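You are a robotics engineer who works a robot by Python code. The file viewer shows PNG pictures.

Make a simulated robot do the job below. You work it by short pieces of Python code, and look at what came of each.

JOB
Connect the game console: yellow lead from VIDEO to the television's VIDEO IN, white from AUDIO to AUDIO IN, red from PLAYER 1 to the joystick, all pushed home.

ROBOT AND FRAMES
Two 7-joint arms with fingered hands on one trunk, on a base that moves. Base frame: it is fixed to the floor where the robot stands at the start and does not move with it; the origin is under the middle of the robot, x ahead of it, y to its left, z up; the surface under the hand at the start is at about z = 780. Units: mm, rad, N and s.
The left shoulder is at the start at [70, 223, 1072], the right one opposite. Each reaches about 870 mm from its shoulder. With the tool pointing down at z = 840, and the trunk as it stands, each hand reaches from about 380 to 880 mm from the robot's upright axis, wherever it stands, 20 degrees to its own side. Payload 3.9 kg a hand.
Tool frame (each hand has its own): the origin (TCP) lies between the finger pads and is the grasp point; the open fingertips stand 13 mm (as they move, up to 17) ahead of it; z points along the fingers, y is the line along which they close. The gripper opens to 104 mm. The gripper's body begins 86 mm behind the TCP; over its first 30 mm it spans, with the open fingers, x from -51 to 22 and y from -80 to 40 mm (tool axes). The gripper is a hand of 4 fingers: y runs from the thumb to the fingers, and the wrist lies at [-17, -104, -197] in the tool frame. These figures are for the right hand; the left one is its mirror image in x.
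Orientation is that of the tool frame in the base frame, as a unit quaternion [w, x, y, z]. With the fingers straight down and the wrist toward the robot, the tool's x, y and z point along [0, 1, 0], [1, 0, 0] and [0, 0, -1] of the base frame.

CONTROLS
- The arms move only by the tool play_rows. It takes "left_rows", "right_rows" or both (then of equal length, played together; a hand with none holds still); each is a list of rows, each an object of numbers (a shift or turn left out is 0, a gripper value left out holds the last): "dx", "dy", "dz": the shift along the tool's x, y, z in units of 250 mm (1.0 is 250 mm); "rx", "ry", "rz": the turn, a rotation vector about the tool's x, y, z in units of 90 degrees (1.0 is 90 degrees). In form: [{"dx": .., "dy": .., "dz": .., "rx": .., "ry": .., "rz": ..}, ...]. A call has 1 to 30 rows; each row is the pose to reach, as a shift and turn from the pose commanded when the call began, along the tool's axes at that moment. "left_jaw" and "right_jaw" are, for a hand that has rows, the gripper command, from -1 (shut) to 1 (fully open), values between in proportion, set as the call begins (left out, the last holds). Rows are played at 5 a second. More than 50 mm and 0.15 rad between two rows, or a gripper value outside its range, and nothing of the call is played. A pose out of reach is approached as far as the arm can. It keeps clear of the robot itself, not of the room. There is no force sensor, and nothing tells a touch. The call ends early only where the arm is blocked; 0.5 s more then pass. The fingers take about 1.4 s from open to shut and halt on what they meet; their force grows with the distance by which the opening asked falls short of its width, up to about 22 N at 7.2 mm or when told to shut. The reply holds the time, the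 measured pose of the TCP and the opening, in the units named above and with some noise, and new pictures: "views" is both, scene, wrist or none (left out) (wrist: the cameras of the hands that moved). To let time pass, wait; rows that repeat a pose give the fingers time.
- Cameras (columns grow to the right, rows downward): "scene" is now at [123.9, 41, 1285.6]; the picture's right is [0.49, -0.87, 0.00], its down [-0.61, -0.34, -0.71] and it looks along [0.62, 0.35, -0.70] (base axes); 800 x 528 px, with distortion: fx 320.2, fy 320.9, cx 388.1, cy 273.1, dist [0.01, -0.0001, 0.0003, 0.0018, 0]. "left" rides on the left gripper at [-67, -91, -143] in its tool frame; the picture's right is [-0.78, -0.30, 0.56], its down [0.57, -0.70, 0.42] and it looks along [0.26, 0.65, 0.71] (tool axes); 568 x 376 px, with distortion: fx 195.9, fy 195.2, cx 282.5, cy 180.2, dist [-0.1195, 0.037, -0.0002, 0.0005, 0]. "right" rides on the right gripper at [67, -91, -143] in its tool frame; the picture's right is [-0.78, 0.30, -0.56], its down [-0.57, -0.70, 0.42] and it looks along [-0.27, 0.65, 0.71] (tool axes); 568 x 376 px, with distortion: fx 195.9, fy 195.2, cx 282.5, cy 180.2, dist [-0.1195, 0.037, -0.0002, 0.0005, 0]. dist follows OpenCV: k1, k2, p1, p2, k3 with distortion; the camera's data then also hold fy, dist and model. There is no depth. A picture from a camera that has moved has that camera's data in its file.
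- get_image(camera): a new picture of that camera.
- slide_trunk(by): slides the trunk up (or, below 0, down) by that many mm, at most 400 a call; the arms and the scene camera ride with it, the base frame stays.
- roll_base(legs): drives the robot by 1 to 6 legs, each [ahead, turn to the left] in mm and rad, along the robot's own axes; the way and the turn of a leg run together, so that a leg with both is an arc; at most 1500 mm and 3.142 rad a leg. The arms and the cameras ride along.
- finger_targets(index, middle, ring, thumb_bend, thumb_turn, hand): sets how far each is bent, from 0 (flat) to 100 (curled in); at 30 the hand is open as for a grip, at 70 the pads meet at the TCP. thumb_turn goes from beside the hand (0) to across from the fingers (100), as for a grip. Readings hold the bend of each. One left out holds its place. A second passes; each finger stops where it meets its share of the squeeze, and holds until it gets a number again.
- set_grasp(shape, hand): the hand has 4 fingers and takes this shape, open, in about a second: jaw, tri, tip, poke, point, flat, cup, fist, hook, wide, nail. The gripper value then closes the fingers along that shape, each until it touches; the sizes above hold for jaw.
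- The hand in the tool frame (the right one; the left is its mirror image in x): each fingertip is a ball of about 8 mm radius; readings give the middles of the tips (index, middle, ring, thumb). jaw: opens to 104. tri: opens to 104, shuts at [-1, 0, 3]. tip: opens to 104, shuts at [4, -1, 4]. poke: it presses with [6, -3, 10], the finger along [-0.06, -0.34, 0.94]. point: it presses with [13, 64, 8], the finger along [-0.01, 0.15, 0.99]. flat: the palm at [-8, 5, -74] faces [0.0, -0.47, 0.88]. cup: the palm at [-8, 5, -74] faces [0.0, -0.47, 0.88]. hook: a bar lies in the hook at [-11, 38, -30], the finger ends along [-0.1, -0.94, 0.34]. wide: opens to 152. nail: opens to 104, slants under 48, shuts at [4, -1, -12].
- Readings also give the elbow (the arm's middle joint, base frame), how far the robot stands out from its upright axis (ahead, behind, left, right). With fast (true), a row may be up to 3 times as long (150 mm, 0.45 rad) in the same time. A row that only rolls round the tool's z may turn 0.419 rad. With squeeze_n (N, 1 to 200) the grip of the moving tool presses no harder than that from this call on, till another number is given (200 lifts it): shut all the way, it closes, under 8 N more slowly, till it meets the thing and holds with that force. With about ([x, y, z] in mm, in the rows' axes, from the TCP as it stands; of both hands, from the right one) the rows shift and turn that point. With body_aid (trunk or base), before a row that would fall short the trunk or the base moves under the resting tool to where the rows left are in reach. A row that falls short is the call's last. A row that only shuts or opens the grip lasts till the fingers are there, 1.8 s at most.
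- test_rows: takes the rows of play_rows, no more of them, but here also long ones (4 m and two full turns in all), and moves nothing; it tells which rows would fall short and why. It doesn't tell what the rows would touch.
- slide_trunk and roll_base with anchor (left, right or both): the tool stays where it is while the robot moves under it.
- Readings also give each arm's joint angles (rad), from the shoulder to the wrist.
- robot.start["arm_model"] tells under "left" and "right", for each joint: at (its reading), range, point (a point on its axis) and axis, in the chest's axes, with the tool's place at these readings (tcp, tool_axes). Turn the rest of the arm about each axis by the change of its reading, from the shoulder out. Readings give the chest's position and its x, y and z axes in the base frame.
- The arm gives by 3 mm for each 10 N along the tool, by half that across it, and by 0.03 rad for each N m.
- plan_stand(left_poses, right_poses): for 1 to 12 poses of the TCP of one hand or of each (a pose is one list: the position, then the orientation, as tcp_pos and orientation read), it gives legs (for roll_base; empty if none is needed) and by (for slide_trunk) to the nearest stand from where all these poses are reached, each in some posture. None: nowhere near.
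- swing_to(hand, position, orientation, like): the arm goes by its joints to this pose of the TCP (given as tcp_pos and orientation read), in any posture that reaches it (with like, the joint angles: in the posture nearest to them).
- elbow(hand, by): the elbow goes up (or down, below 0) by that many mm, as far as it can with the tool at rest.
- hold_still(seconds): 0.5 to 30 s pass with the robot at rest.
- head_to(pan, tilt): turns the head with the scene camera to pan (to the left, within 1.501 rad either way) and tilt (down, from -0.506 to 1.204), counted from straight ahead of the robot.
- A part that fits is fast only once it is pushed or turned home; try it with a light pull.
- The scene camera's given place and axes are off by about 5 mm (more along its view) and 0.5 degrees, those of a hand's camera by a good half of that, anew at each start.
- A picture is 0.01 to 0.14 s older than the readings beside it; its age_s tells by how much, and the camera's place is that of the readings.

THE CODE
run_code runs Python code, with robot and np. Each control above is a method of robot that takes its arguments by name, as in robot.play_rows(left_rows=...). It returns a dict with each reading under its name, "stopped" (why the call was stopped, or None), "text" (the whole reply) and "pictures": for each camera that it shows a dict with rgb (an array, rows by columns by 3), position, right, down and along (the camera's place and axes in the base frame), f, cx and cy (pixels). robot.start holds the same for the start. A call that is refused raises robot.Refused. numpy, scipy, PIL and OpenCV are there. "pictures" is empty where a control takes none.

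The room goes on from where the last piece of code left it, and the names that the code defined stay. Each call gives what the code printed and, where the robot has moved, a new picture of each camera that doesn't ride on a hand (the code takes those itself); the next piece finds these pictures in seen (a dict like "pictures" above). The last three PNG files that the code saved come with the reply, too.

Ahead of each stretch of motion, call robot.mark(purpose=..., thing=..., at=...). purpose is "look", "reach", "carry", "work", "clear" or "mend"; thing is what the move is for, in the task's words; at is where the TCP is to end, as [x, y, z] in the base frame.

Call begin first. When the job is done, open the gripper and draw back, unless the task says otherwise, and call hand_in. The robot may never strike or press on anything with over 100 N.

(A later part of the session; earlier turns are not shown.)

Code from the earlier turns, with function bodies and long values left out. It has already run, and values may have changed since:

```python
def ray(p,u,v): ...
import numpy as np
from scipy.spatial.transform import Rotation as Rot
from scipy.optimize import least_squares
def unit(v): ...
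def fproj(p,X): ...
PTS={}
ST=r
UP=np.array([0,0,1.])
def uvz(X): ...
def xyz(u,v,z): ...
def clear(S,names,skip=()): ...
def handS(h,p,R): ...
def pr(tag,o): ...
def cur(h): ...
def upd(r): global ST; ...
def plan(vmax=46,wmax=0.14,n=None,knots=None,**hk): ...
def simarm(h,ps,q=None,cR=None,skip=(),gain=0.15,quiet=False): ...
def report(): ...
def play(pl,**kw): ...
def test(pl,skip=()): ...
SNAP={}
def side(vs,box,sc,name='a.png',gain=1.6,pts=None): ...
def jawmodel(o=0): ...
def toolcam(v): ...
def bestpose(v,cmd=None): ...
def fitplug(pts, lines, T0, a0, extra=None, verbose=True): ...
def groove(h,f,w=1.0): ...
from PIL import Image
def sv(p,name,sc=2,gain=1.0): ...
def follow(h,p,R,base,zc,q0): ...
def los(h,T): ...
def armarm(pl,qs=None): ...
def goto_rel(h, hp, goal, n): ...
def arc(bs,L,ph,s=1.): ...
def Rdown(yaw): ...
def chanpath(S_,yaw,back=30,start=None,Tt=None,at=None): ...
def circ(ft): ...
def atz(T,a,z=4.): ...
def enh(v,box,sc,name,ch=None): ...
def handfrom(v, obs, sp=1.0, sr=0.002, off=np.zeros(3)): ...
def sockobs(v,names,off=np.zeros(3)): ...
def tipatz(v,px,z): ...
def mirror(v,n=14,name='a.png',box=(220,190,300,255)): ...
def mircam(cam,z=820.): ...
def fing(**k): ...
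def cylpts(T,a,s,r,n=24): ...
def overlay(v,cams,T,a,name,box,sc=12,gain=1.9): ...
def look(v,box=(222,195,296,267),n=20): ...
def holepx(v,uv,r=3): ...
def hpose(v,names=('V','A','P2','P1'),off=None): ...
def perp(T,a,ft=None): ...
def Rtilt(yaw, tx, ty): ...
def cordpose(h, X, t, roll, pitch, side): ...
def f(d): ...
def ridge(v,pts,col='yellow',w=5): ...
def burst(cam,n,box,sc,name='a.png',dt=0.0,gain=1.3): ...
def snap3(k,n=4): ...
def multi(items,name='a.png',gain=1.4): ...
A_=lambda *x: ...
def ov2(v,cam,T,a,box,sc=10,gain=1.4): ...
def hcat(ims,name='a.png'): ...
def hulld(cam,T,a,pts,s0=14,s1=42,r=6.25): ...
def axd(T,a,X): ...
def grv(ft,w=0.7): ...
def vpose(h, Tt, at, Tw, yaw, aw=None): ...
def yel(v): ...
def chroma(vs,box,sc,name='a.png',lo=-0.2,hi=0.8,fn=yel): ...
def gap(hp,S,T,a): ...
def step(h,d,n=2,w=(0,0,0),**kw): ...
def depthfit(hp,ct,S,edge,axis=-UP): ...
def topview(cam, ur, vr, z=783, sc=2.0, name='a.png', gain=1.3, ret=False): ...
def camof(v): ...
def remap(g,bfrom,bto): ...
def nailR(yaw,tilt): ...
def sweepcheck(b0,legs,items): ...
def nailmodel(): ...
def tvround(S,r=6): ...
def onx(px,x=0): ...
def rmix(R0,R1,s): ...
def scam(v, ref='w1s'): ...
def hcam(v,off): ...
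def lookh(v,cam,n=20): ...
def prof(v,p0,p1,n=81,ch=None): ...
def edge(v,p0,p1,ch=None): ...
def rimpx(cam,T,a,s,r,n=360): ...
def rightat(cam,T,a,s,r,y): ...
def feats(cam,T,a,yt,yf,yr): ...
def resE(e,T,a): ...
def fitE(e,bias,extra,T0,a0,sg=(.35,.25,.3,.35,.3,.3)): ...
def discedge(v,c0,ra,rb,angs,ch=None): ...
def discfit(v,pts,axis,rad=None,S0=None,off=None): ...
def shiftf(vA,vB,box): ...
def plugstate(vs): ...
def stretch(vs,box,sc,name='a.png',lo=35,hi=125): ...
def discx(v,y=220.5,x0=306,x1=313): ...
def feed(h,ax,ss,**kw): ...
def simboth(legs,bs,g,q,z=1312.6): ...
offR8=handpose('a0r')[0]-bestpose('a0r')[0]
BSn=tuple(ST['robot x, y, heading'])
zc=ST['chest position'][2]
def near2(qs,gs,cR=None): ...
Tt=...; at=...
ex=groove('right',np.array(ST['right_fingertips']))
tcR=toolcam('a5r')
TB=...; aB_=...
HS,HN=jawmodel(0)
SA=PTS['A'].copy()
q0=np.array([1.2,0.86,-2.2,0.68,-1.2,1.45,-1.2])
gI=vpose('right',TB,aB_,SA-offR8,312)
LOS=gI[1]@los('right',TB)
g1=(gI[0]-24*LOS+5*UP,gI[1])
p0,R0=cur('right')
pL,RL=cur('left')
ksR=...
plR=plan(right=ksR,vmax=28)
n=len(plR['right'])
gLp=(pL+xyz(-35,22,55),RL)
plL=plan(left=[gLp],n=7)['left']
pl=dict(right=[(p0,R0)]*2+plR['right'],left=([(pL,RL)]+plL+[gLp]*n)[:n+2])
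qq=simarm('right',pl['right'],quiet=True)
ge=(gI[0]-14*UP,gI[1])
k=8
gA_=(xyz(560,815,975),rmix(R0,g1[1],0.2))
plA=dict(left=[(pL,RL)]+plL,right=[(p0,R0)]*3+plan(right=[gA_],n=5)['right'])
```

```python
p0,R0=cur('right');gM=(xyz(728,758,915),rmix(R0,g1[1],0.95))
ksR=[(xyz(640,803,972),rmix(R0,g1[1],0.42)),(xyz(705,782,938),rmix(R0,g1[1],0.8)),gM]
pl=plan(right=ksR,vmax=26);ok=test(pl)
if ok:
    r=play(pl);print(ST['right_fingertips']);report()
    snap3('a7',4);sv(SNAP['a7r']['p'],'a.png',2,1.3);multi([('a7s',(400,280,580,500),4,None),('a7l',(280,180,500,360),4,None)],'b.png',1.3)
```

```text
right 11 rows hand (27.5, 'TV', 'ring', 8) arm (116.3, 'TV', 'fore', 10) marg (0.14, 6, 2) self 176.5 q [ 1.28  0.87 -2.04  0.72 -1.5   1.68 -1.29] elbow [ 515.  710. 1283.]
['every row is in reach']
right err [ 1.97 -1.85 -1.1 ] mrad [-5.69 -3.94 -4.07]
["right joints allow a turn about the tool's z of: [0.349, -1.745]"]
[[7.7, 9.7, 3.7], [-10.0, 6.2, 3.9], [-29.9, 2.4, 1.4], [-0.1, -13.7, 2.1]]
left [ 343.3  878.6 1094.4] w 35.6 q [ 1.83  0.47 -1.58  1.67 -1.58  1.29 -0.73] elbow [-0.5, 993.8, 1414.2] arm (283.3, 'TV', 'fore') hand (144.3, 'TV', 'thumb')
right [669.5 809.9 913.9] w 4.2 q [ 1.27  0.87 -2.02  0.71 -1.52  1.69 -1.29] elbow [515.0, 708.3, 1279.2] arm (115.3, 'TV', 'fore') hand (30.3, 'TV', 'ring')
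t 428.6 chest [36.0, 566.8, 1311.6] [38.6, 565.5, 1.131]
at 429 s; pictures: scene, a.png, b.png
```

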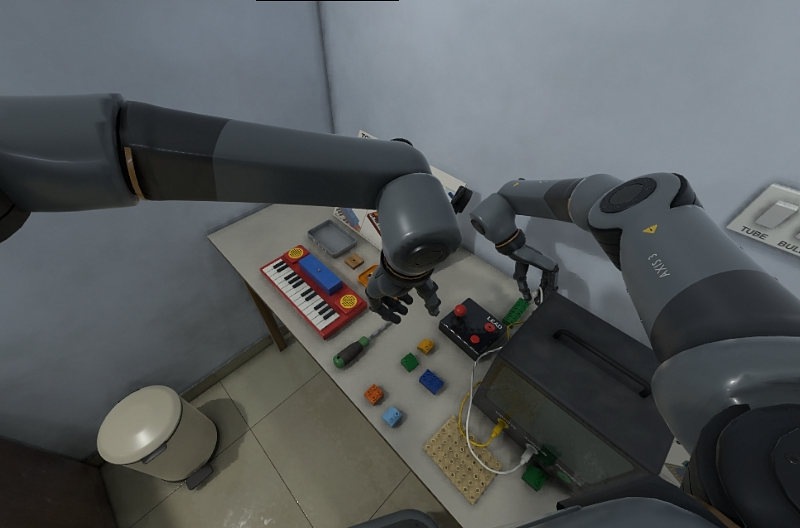

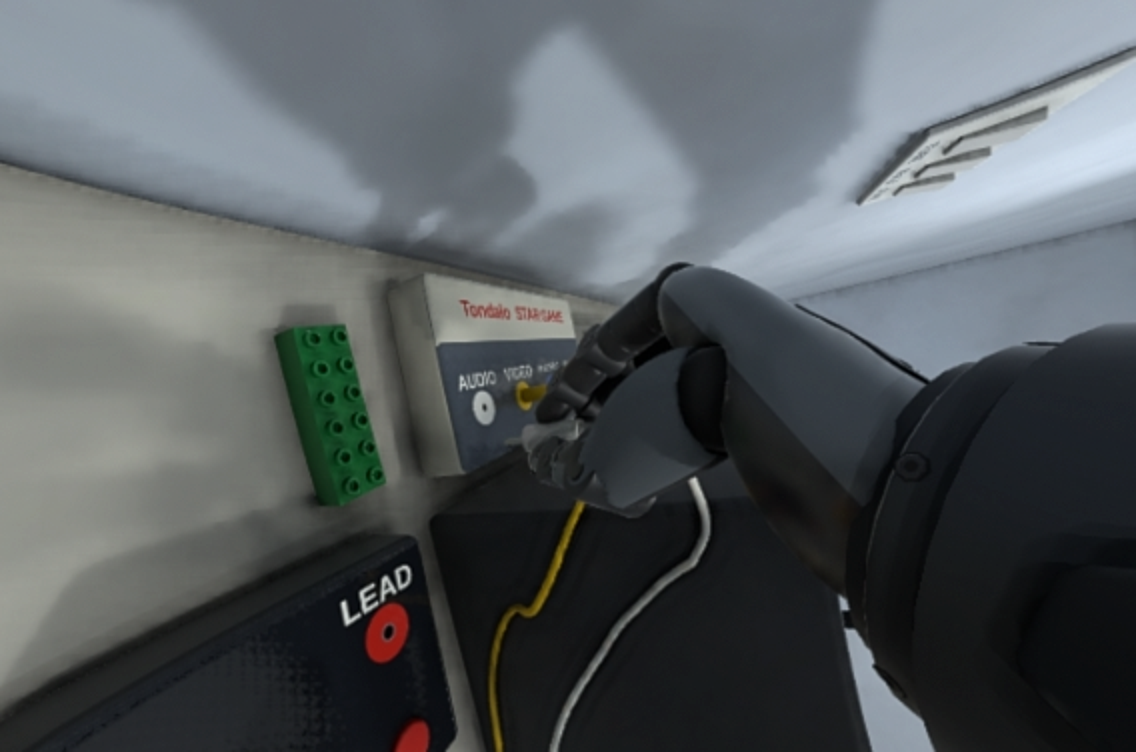

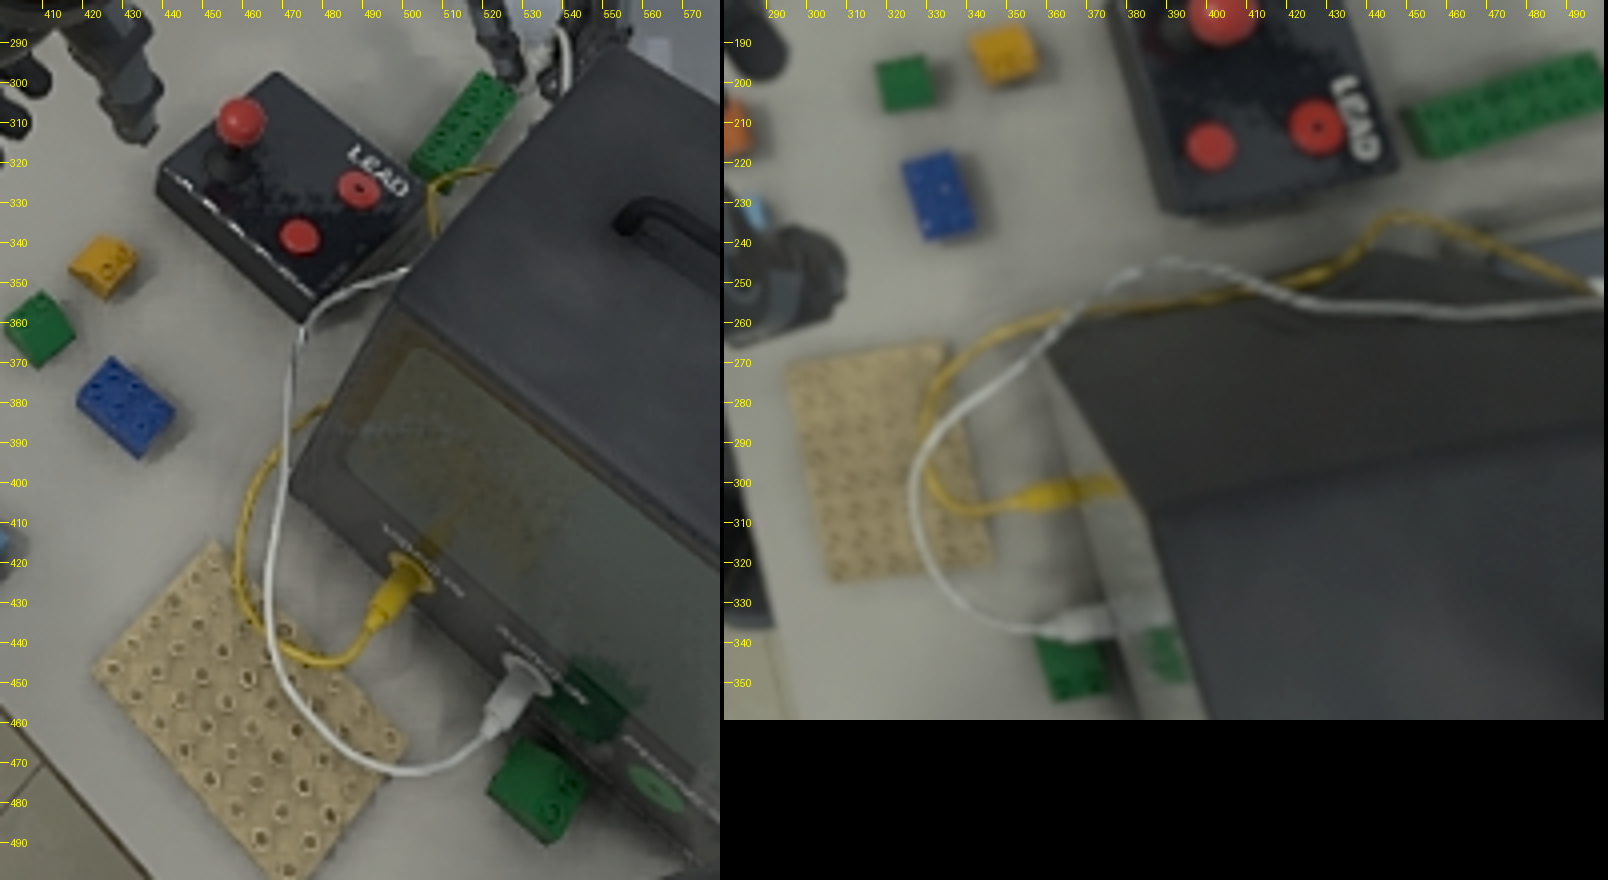

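```python
p0,R0=cur('right');pl=plan(right=[(xyz(743,728,892),g1[1]),g1],vmax=18);ok=test(pl)
if ok:
    r=play(pl);print(ST['right_fingertips']);report()
    lookh('b0','right',16);snap3('a8',3);cR_=hcam('b0',offR8);print(fproj(cR_,SA),holepx('b0',fproj(cR_,SA),3))
    multi([('b0',(225,197,300,240),20,None)],'a.png',1.5);multi([('a8s',(440,330,560,490),5,None),('a8r',(170,150,330,310),5,None)],'b.png',1.5)
```

```text
right 5 rows hand (33.5, 'TV', 'ring', 0) arm (59.9, 'TV', 'fore', 4) marg (0.34, 6, 0) self 178.7 q [ 1.18  0.92 -2.04  0.73 -1.54  1.56 -1.31] elbow [ 525.  686. 1265.]
['every row is in reach']
right err [1.15 2.14 1.2 ] mrad [ 0.72 -4.16 -2.28]
["right joints allow a turn about the tool's z of: [0.349, -1.571]"]
[[7.7, 9.7, 3.7], [-10.0, 6.2, 3.9], [-29.9, 2.4, 1.4], [-0.1, -13.7, 2.1]]
left [ 343.2  878.2 1094.5] w 35.6 q [ 1.83  0.47 -1.58  1.67 -1.58  1.29 -0.73] elbow [-0.5, 993.8, 1414.2] arm (283.3, 'TV', 'fore') hand (144.2, 'TV', 'thumb')
right [693.9 762.4 874.1] w 4.3 q [ 1.18  0.92 -2.04  0.73 -1.55  1.57 -1.31] elbow [525.3, 688.3, 1267.1] arm (61.3, 'TV', 'fore') hand (40.4, 'cons', 'thumb')
t 430.1 chest [36.0, 566.4, 1311.6] [38.6, 565.5, 1.131]
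[248.15 222.8 ] [248.09 222.72]
at 430 s; pictures: scene, a.png, b.png
```

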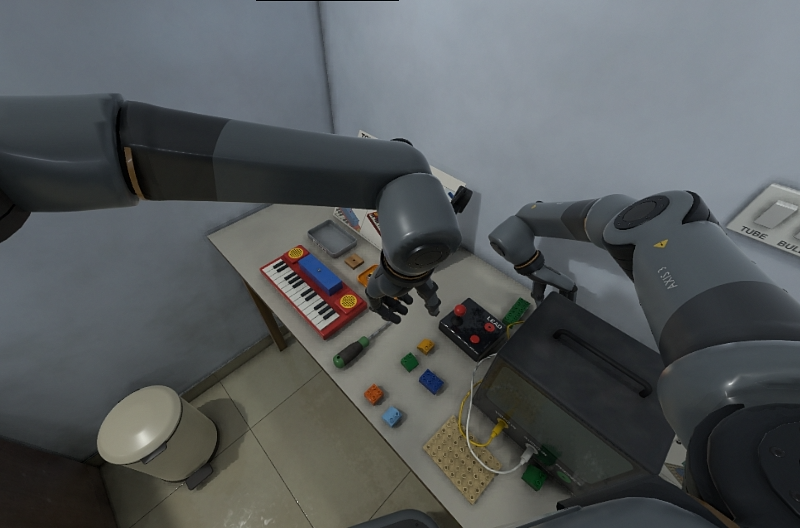

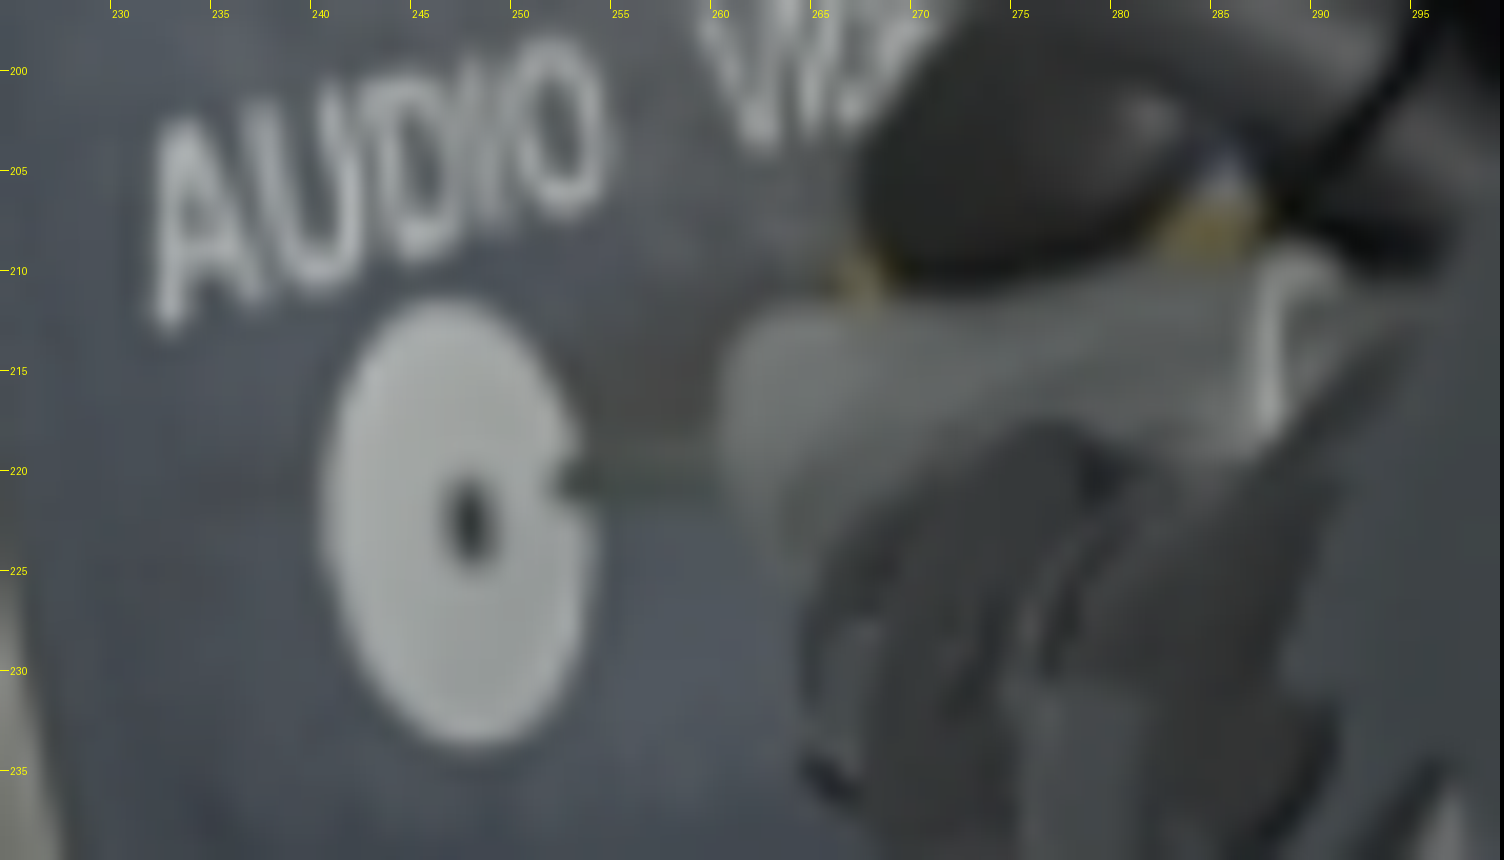

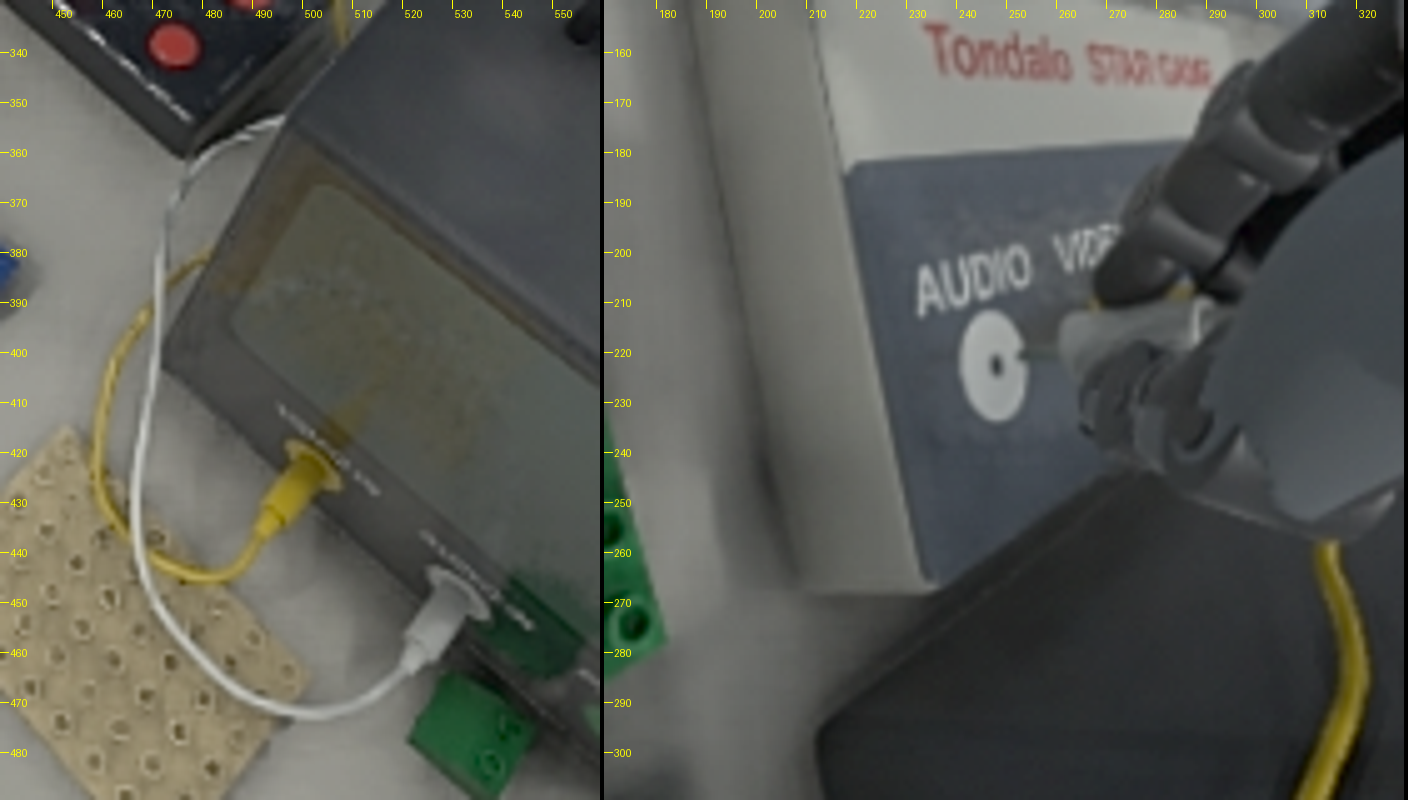

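```python
def sideat(cam,T,a,s,r,y,sg):
    P=rimpx(cam,T,a,s,r);i0,i1=P[:,1].argmin(),P[:,1].argmax();A1=np.roll(P,-i0,0);k=(i1-i0)%len(P);arcs=[A1[:k+1],np.vstack([A1[k:],A1[:1]])[::-1]];Q=max(arcs,key=lambda q:sg*q[:,0].mean());return np.interp(y,Q[:,1],Q[:,0])
def resG(cam,e,T,a,sg):
    c_=T-1.5*a;pc=fproj(cam,c_);sc_=cam['f']/((c_-cam['position'])@cam['along'])
    return np.r_[sg*(e[0][0]-pc[0])-1.5*sc_,e[0][1]-pc[1],sg*(e[1][0]-sideat(cam,T,a,14,6.25,e[1][1],sg)),sg*(e[2][0]-sideat(cam,T,a,42,6.25,e[2][1],sg)),hulld(cam,T,a,list(e[3:]))]
def fitG(cam,e,bias,extra,T0,a0,sg,sig=(.35,.25,.3,.35)):
    e1=unit(np.cross(a0,[0,1,0]));e2=np.cross(a0,e1);un=lambda x:(x[:3],unit(a0+x[3]*e1+x[4]*e2));sig=np.r_[sig,[.3]*(len(e)-3)]
    s=least_squares(lambda x:np.r_[(resG(cam,e,*un(x),sg)-bias)/sig,extra(*un(x))],np.r_[T0,0,0],x_scale=[1,1,1,.02,.02]);T,a=un(s.x)
    print(T.round(2),a.round(3),'th',np.degrees(np.arctan2(a[2],abs(a[0]))).round(1),'res',s.fun.round(1),'sd',(np.sqrt(np.diag(np.linalg.inv(s.jac.T@s.jac)))*[1,1,1,57,57]).round(1));return T,a
e3=(edge('a3r',(251,213.3),(256,213.3)),edge('a3r',(261,213.5),(266,213.5)),edge('a3r',(288.5,218.5),(292.5,218.5)),edge('a3r',(268,204),(268,210)),edge('a3r',(289,204),(289,210)))
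eb=(edge('b0',(250,220.6),(253.5,220.6)),edge('b0',(258,217),(263,217)),edge('b0',(285,214.5),(288,214.5)),edge('b0',(263.5,209),(263.5,215)),edge('b0',(289.5,206),(289.5,211)))
print(np.round(e3,2).tolist(),np.round(eb,2).tolist())
Tq,aq=fitG(tcR,e3,0,lambda T,a:np.r_[(a-at)/0.025,(T-30*a-(Tt-30*at))/1.5],Tt,at,-1);BR=resG(tcR,e3,Tq,aq,-1);print('bias',BR.round(2))
ex=groove('right',np.array([[7.7,9.7,3.7],[-10.6,6.8,4.1],[0,0,0],[-0.4,-12.7,2.5]]))
for bb in (0,BR): TB2,aB2=fitG(tcR,eb,bb,lambda T,a:ex(T,a)[:3],TB,aB_,-1)
ed=discedge('b0',A_(247.4,222.5),6.8,11.3,np.r_[np.arange(30,320,12)])
discfit('b0',ed,-UP,None,SA,offR8);Sd=discfit('b0',ed,-UP,13,SA,offR8)
Image.fromarray(ov2('b0',tcR,TB2,aB2,(240,200,300,237),18,1.5)).save('a.png')
```

```text
[[253.48, 213.3], [263.53, 213.5], [291.88, 218.5], [268.0, 207.47], [289.0, 206.73]] [[252.19, 220.6], [260.57, 217.0], [287.12, 214.5], [263.5, 212.14], [289.5, 209.01]]
[15.55  1.93 25.29] [ 0.55 -0.05  0.83] th 56.3 res [ 1.6 -0.6 -0.8 -0.7 -1.3  0.4  0.9 -1.8 -0.7 -0.5  0.3 -1.1] sd [0.5 0.7 1.1 0.9 0.7]
bias [ 0.55 -0.15 -0.25 -0.25 -0.39  0.13]
[13.09 -4.   28.77] [ 0.45 -0.12  0.88] th 63.0 res [-0.2  0.9 -0.  -0.1  1.5 -0.6  0.8 -0.3 -0.3] sd [0.4 0.6 0.9 0.9 0.8]
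[12.72 -3.63 29.08] [ 0.43 -0.11  0.9 ] th 64.2 res [-1.   1.6  0.7 -0.7  2.7 -1.1  0.7 -0.2 -0.3] sd [0.4 0.6 0.9 0.9 0.8]
b0 centre [ 8.57  4.85 56.58] readings [ 8.08  4.86 56.43] r 12.55 rms 0.13 px [247.74 222.62]
b0 centre [ 6.54  8.29 63.68] readings [ 8.08  4.86 56.43] r 13.0 rms 0.13 px [247.74 222.62]
at 430 s; pictures: a.png
```

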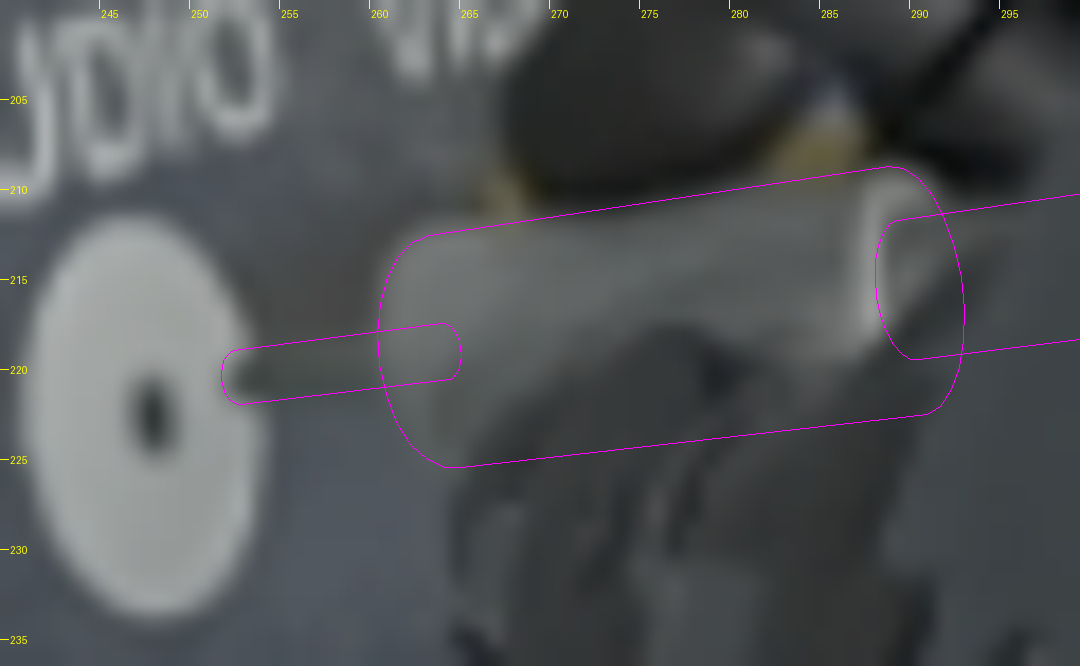

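```python
TB=A_(13.0,-3.95,28.85);aB_=unit(A_(0.445,-0.125,0.887));print(fproj(tcR,TB))
hp=handfrom('b0',[(SA,A_(248.09,222.72),0.3)],off=offR8)
gI=vpose('right',TB,aB_,SA,312);LOS=gI[1]@los('right',TB);g2=(gI[0]-5*LOS,gI[1]);print(np.degrees(Rot.from_matrix(hp[1].T@g2[1]).as_rotvec()).round(1),uvz(g2[0]-hp[0]))
r=goto_rel('right',hp,g2,5);print(ST['right_fingertips']);report()
lookh('b1','right',14);cR_=hcam('b1',offR8)
ed=discedge('b1',fproj(cR_,SA)+[-.35,-.1],7.6,12.7,np.r_[np.arange(45,320,12)]);discfit('b1',ed,-UP,None,SA,offR8);Sd=discfit('b1',ed,-UP,12.55,SA,offR8);print(Sd-TB)
multi([('b1',(232,200,296,240),22,None)],'a.png',1.4)
```

```text
[252.47 220.55]
handfrom [-0.1 -0.   0. ] [-0.  0. -0.] res [0. 0.]
[ 1.3  1.5 -0.7] [ -4.27 -17.69 -17.47]
[[7.7, 9.7, 3.7], [-10.0, 6.2, 3.9], [-29.9, 2.4, 1.4], [-0.1, -13.7, 2.1]]
left [ 343.3  878.1 1094.5] w 35.6 q [ 1.84  0.47 -1.57  1.67 -1.57  1.29 -0.73] elbow [-0.2, 992.9, 1413.0] arm (284.6, 'TV', 'fore') hand (144.1, 'TV', 'thumb')
right [689.7 742.7 856.9] w 3.7 q [ 1.19  0.98 -2.09  0.82 -1.51  1.48 -1.26] elbow [531.4, 675.2, 1271.2] arm (43.1, 'TV', 'fore') hand (23.5, 'cons', 'thumb')
t 431.4 chest [36.9, 566.6, 1311.1] [38.6, 565.5, 1.131]
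b1 centre [12.66 -2.62 32.1 ] readings [13.58 -2.08 32.1 ] r 12.79 rms 0.92 px [251.82 220.49]
b1 centre [13.98 -4.9  27.59] readings [13.58 -2.08 32.1 ] r 12.55 rms 0.9 px [251.86 220.49]
[ 0.98 -0.95 -1.26]
at 431 s; pictures: scene, a.png
```

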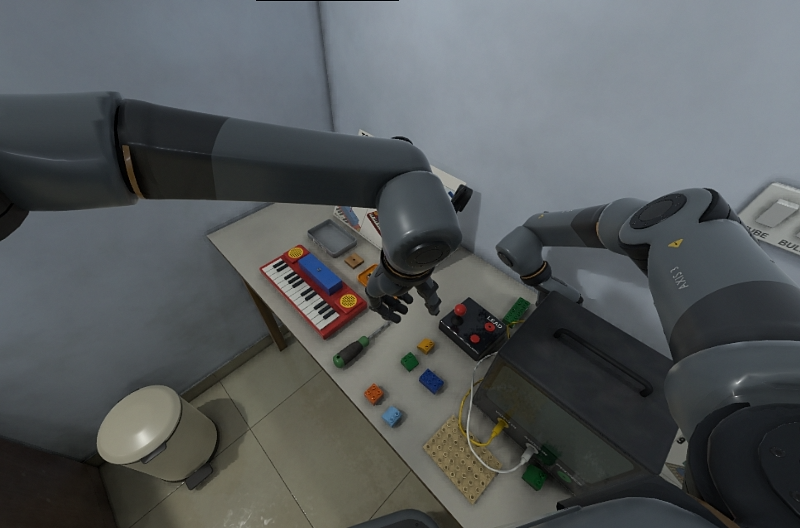

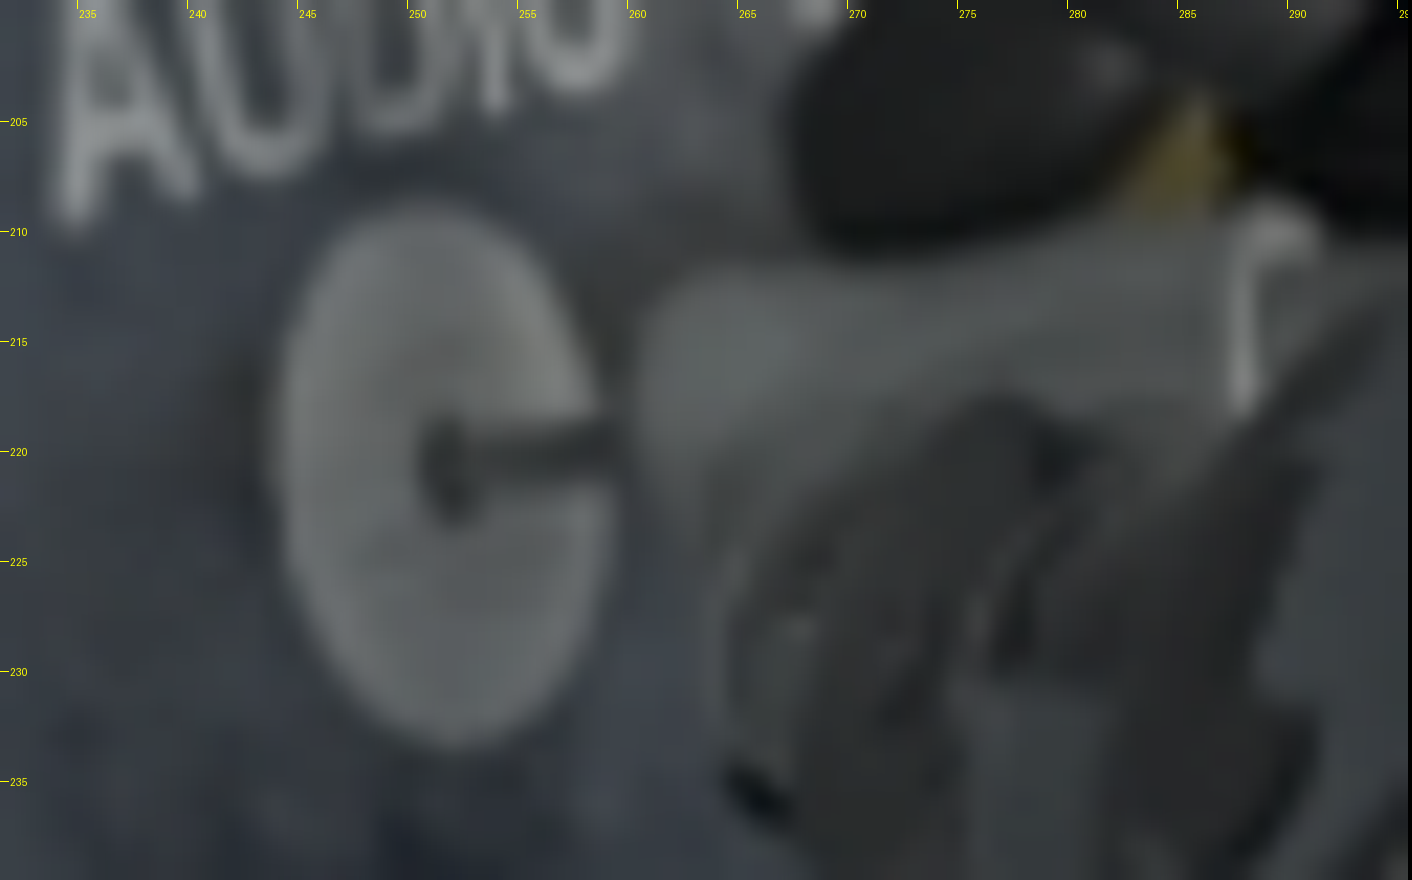

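```python
def discedge2(v,S,axis,angs,r=12.55,ch=None,w=1.8):
    # search along the projected outline of the disc centred at S (tool frame)
    p,R=bestpose(v);tc=toolcam(v);n=R.T@axis;l=unit(S-tc['position']);e1=unit(l-n*(l@n));e2=np.cross(n,e1);out=[]
    for t in np.radians(angs):
        d=np.cos(t)*e1+np.sin(t)*e2;q=fproj(tc,S+r*d);tn=fproj(tc,S+r*d+0.1*np.cross(n,d))-q;nn=np.array([tn[1],-tn[0]])/np.linalg.norm(tn);out.append(edge(v,q-w*nn,q+w*nn,ch))
    return np.array(out)
def onray(tc,px,S): return tc['position']+ray(tc,*px)*np.linalg.norm(S-tc['position'])
Sg=onray(tcR,(251.6,221.0),A_(13.58,-2.08,32.1))
for an in (np.arange(-180,180,10),):
    ed=discedge2('b1',Sg,-UP,an);ed=ed[(np.abs(ed[:,1]-220.3)>3.5)|(ed[:,0]<252)];discfit('b1',ed,-UP,None,SA,offR8);Sd=discfit('b1',ed,-UP,12.55,SA,offR8);print(Sd-TB)
multi([('b1',(238,205,268,237),26,ed)],'a.png',1.2)
```

```text
b1 centre [12.28 -2.97 32.16] readings [13.58 -2.08 32.1 ] r 12.54 rms 0.14 px [251.97 220.98]
b1 centre [12.26 -2.94 32.21] readings [13.58 -2.08 32.1 ] r 12.55 rms 0.14 px [251.97 220.98]
[-0.74  1.01  3.36]
at 431 s; pictures: a.png
```

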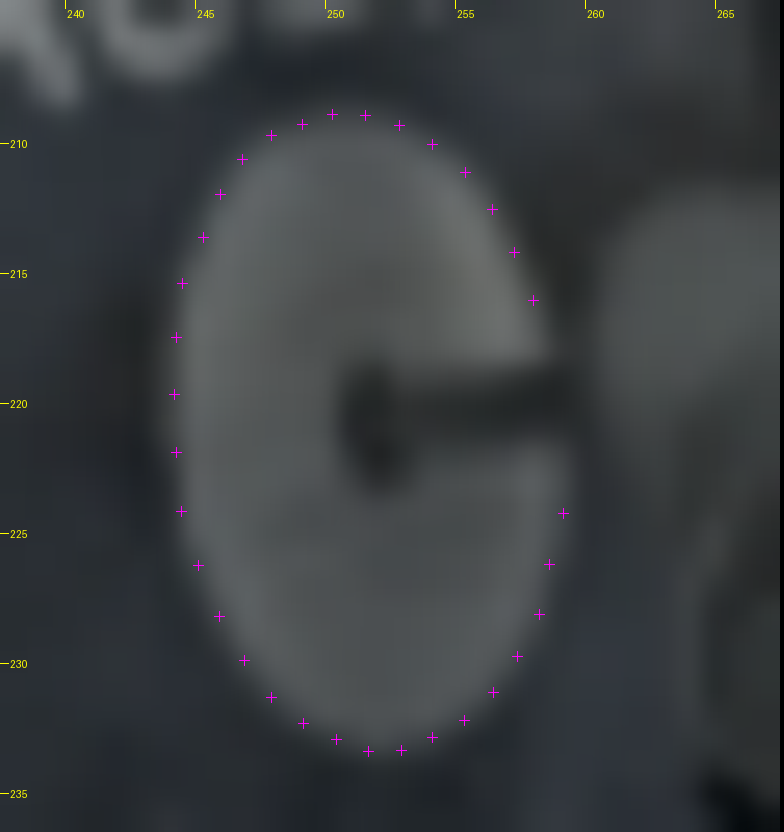

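```python
b1=bestpose('b1');ax=b1[1].T@-UP;d=Sd-TB+0.5*los('right',TB)
def rowsd(ds): return [dict(zip(('dx','dy','dz'),(np.array(x)/250).tolist())) for x in ds]
robot.mark(purpose='work',thing="white lead into the console's AUDIO",at=[float(x) for x in (b1[0]+b1[1]@(d+14*ax)).round()])
r=upd(robot.play_rows(right_rows=rowsd([0.6*d,d,d+0.5*ax,d+2.2*ax,d+3.8*ax])));print(r['stopped'],ST['right_fingertips'])
lookh('b2','right',14);b2=bestpose('b2');print('moved',b1[1].T@(b2[0]+b2[1]@TB-b1[0])-TB,'asked',d+3.8*ax)
Sg=Sd-(b1[1].T@(b2[0]+b2[1]@TB-b1[0])-TB);ed=discedge2('b2',Sg,-UP,np.arange(-125,126,10));S2=discfit('b2',ed,-UP,12.55,SA,offR8);e=S2-TB;print(e@ax,e-ax*(e@ax))
print(shiftf('b1','b2',(284,207,293,218)),shiftf('b1','b2',(261,210,267,215)))
side(['b1','b2'],(240,203,296,238),14,'a.png',1.5)
```

```text
None [[8.7, 10.4, 4.4], [-10.0, 6.2, 3.9], [-29.9, 2.4, 1.4], [-0.9, -12.0, 2.8]]
moved [1.59 0.86 5.72] asked [0.84 0.76 7.15]
b2 centre [10.88 -2.42 27.74] readings [11.99 -2.94 26.37] r 12.55 rms 0.53 px [255.27 220.09]
-2.12273131112131 [-1.16  1.27  0.77]
[ 0.03 -0.35] [0.11 0.05]
at 433 s; pictures: scene, a.png
```

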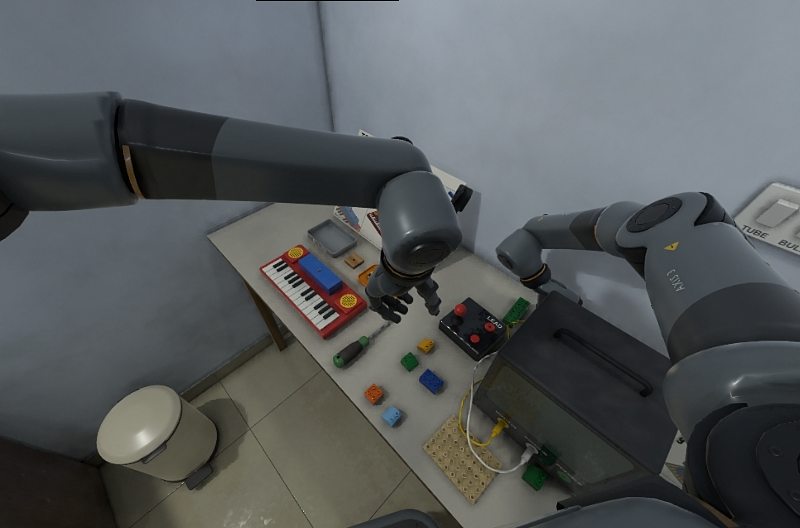

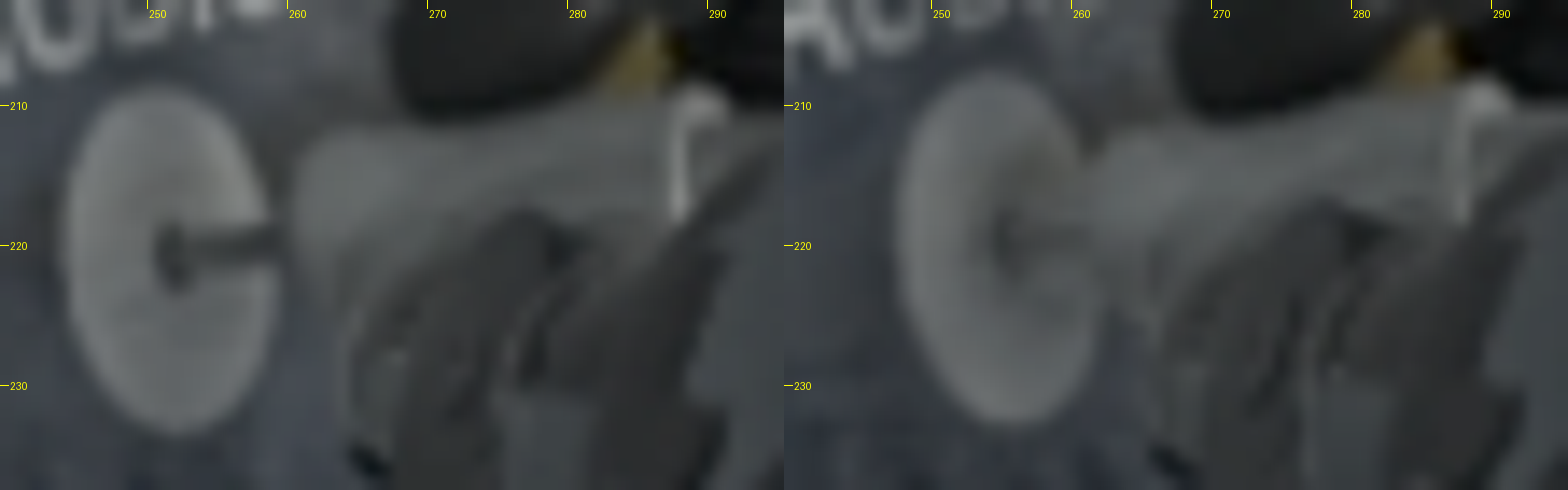

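```python
ax=b2[1].T@-UP
feed('right',ax,(1.5,3.8,6,7.2))
lookh('b3','right',14);b3=bestpose('b3');print('moved',uvz(b3[0]+b3[1]@TB-b2[0]-b2[1]@TB))
def rear(v,x0=284.5,x1=288.3,y=214.5): return edge(v,(x0,y),(x1,y))[0].round(2)
def discl(v,x0,x1,y=219.5): return edge(v,(x0,y),(x1,y))[0].round(2)
print(rear('b1'),rear('b2'),rear('b3'),discl('b1',241,247),discl('b2',245,251),discl('b3',249,257))
side(['b2','b3'],(240,203,296,238),14,'a.png',1.5)
```

```text
None [[8.7, 10.4, 4.4], [-10.0, 6.2, 3.9], [-29.9, 2.4, 1.4], [-1.1, -11.4, 3.3]]
moved [ 0.03  1.03 -5.78]
287.43 286.61 287.91 244.24 247.68 253.04
at 434 s; pictures: scene, a.png
```

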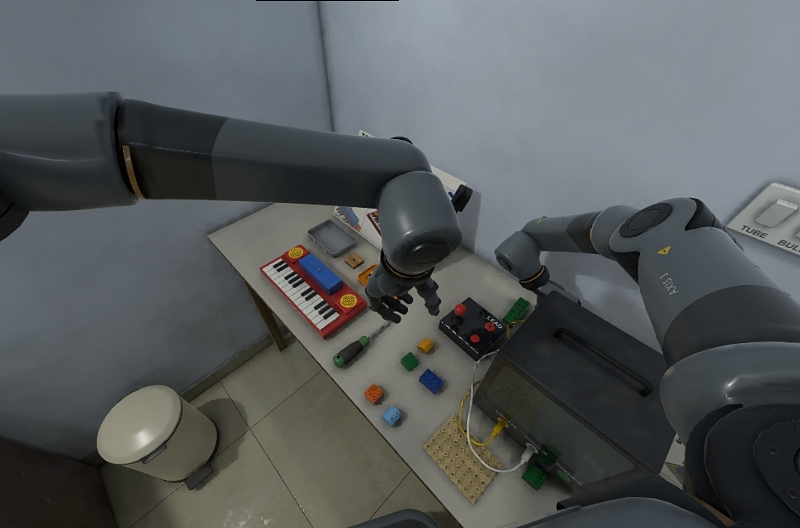

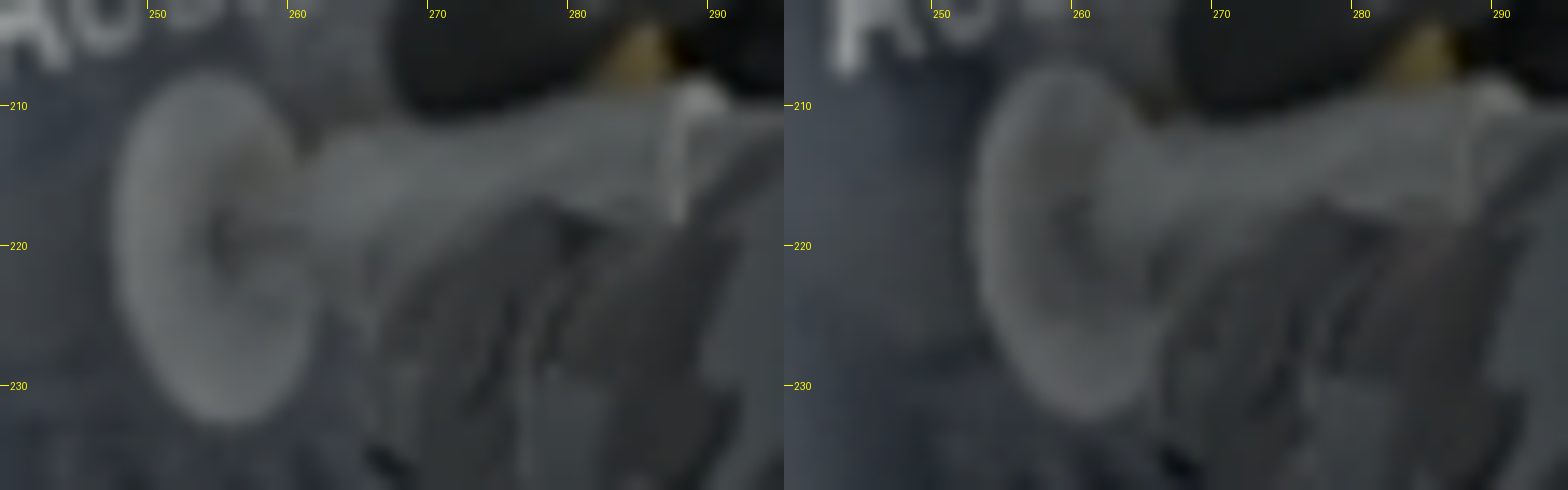

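```python
ax=b3[1].T@-UP
feed('right',ax,(0,0,1.5,4,6.5,9,10,10),right_jaw=-1,squeeze_n=22)
lookh('b4','right',14);b4=bestpose('b4');print('moved',uvz(b4[0]+b4[1]@TB-b2[0]-b2[1]@TB))
print(rear('b4',285,289),discl('b4',253,260),shiftf('b3','b4',(286,206,295,214)))
report();side(['b3','b4'],(240,203,296,238),14,'a.png',1.7)
```

```text
None [[8.7, 10.4, 4.4], [-11.3, 5.0, 3.5], [-28.9, 1.3, 0.8], [-2.4, -10.2, 2.0]]
moved [  0.76   1.07 -13.84]
288.32 259.63 [ 0.23 -0.02]
left [ 342.4  877.1 1093.6] w 35.6 q [ 1.84  0.47 -1.57  1.67 -1.57  1.29 -0.73] elbow [-0.2, 992.9, 1413.0] arm (284.8, 'TV', 'fore') hand (143.3, 'TV', 'thumb')
right [690.9 742.4 837.7] w 0.6 q [ 1.13  0.92 -2.08  0.74 -1.51  1.46 -1.28] elbow [525.3, 679.7, 1251.8] arm (29.0, 'TV', 'fore') hand (4.2, 'cons', 'thumb')
t 435.7 chest [36.1, 566.9, 1310.5] [38.5, 565.5, 1.131]
at 436 s; pictures: scene, a.png
```

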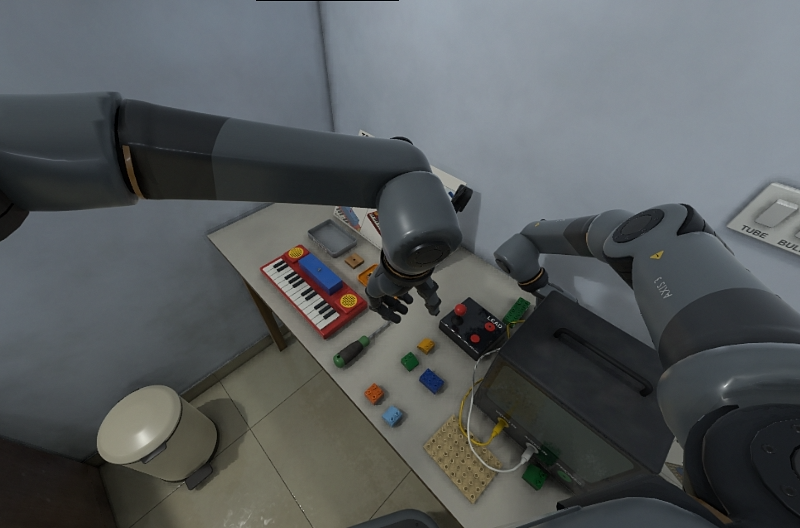

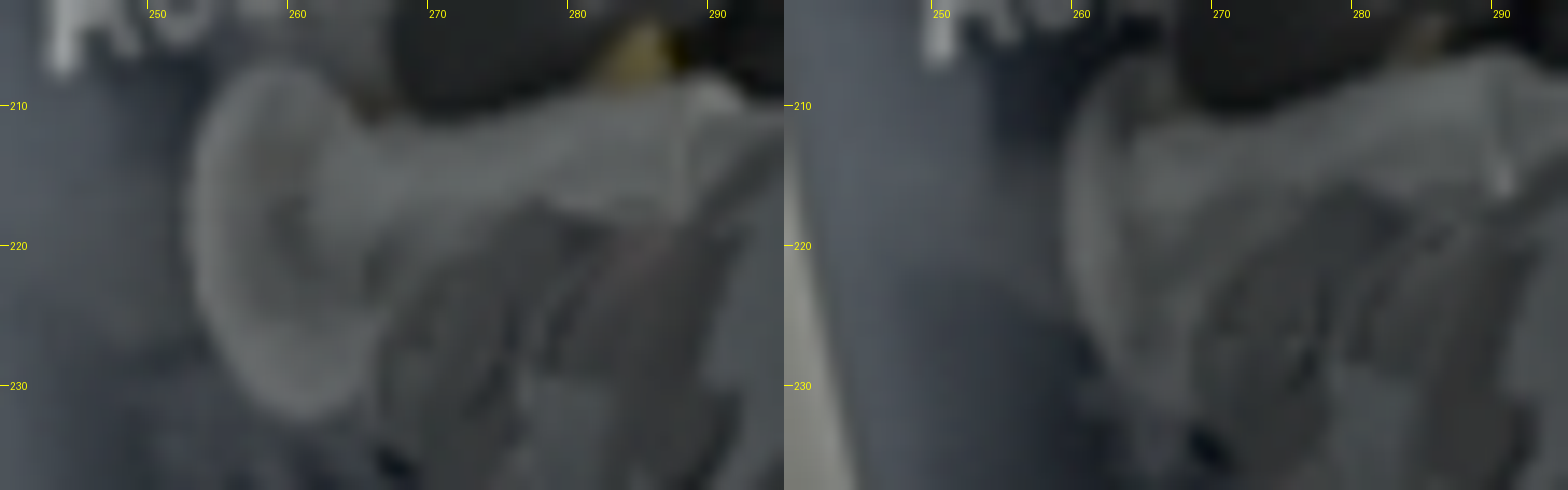

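```python
def homecheck(v,Sguess,axis,angs,r,yr,yf,sg,ch=None):
    ed=discedge2(v,Sguess,axis,angs,r,ch);p,R=bestpose(v);tc=toolcam(v);n=R.T@axis
    # disc centre with its distance taken from Sguess
    o=tc['position'];rays=np.array([ray(tc,*q) for q in ed])
    def f(x):
        X=o+rays*(((x-o)@n)/(rays@n))[:,None];return np.r_[(np.linalg.norm(X-x,axis=1)-r)/0.15,(np.linalg.norm(x-o)-np.linalg.norm(Sguess-o))/1.0]
    s=least_squares(f,Sguess,loss='soft_l1');S=s.x;T=S+14*n
    print(v,'centre',S.round(1),fproj(tc,S).round(1),'rms',np.round(np.sqrt(np.mean(s.fun**2))*.15,2),'model rear',sideat(tc,T,n,42,6.25,yr,sg).round(2),'front',sideat(tc,T,n,14,6.25,yf,sg).round(2));return S,n,ed
Sg=onray(tcR,(267.2,218.6),b4[1].T@(SA-b4[0]-offR8))
S4,n4,ed=homecheck('b4',Sg,-UP,np.arange(-65,66,10),12.55,212,215,-1)
print(edge('b4',(287,212),(290.5,212)),edge('b4',(262.5,215),(267,215)))
Image.fromarray(ov2('b4',tcR,S4+14*n4,n4,(250,200,300,237),22,1.8)).save('a.png')
```

```text
b4 centre [ 4.6 -2.5 15.1] [266.6 220. ] rms 2.38 model rear 290.03 front 263.89
[290.32 212.  ] [265.37 215.  ]
at 436 s; pictures: a.png
```

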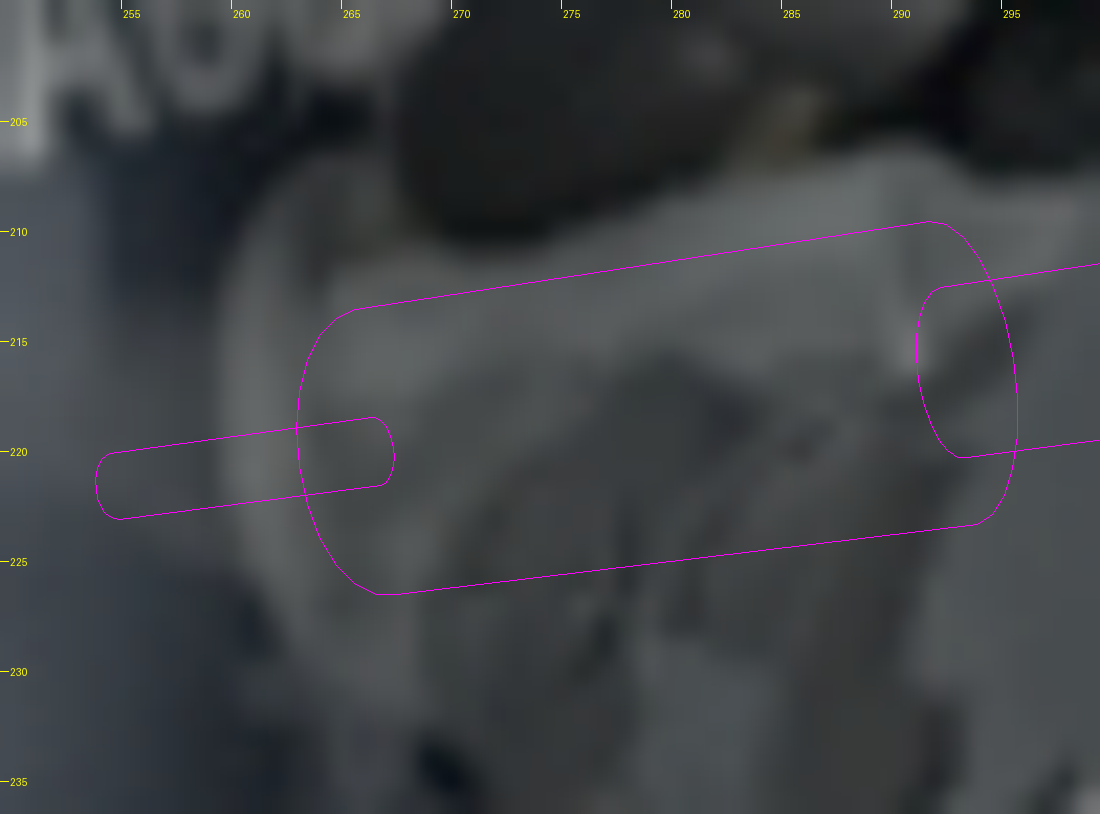

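```python
ax=b4[1].T@-UP
feed('right',ax,(1.3,2.5,2.5))
lookh('b5','right',8);b5=bestpose('b5');print('moved',uvz(b5[0]+b5[1]@TB-b2[0]-b2[1]@TB),discl('b4',256,263),discl('b5',256,263),shiftf('b4','b5',(286,204,296,214)))
feed('right',ax,(-2.5,-5,-6.5))
lookh('b6','right',6);b6=bestpose('b6');print('moved',uvz(b6[0]+b6[1]@TB-b2[0]-b2[1]@TB),discl('b6',255,262))
feed('right',ax,(0,-2,-4,-6),right_jaw=-1,squeeze_n=4)
lookh('b7','right',14);b7=bestpose('b7');print('moved',uvz(b7[0]+b7[1]@TB-b2[0]-b2[1]@TB),discl('b7',251,260))
side(['b5','b6','b7'],(246,203,298,238),10,'a.png',1.7)
```

```text
None [[8.7, 10.4, 4.4], [-11.3, 5.0, 3.5], [-28.9, 1.3, 0.8], [-2.4, -10.2, 2.0]]
moved [  0.96   1.06 -14.06] 259.72 259.82 [0.   0.02]
None [[7.5, 10.6, 4.8], [-11.3, 5.0, 3.5], [-28.9, 1.3, 0.8], [-2.4, -10.2, 2.0]]
moved [ -0.71   0.87 -12.8 ] 259.04
None [[7.5, 10.6, 4.8], [-11.6, 5.4, 5.4], [-28.9, 1.3, 0.8], [-1.3, -11.5, 3.5]]
moved [ -1.47   0.63 -11.96] 257.35
at 438 s; pictures: scene, a.png
```

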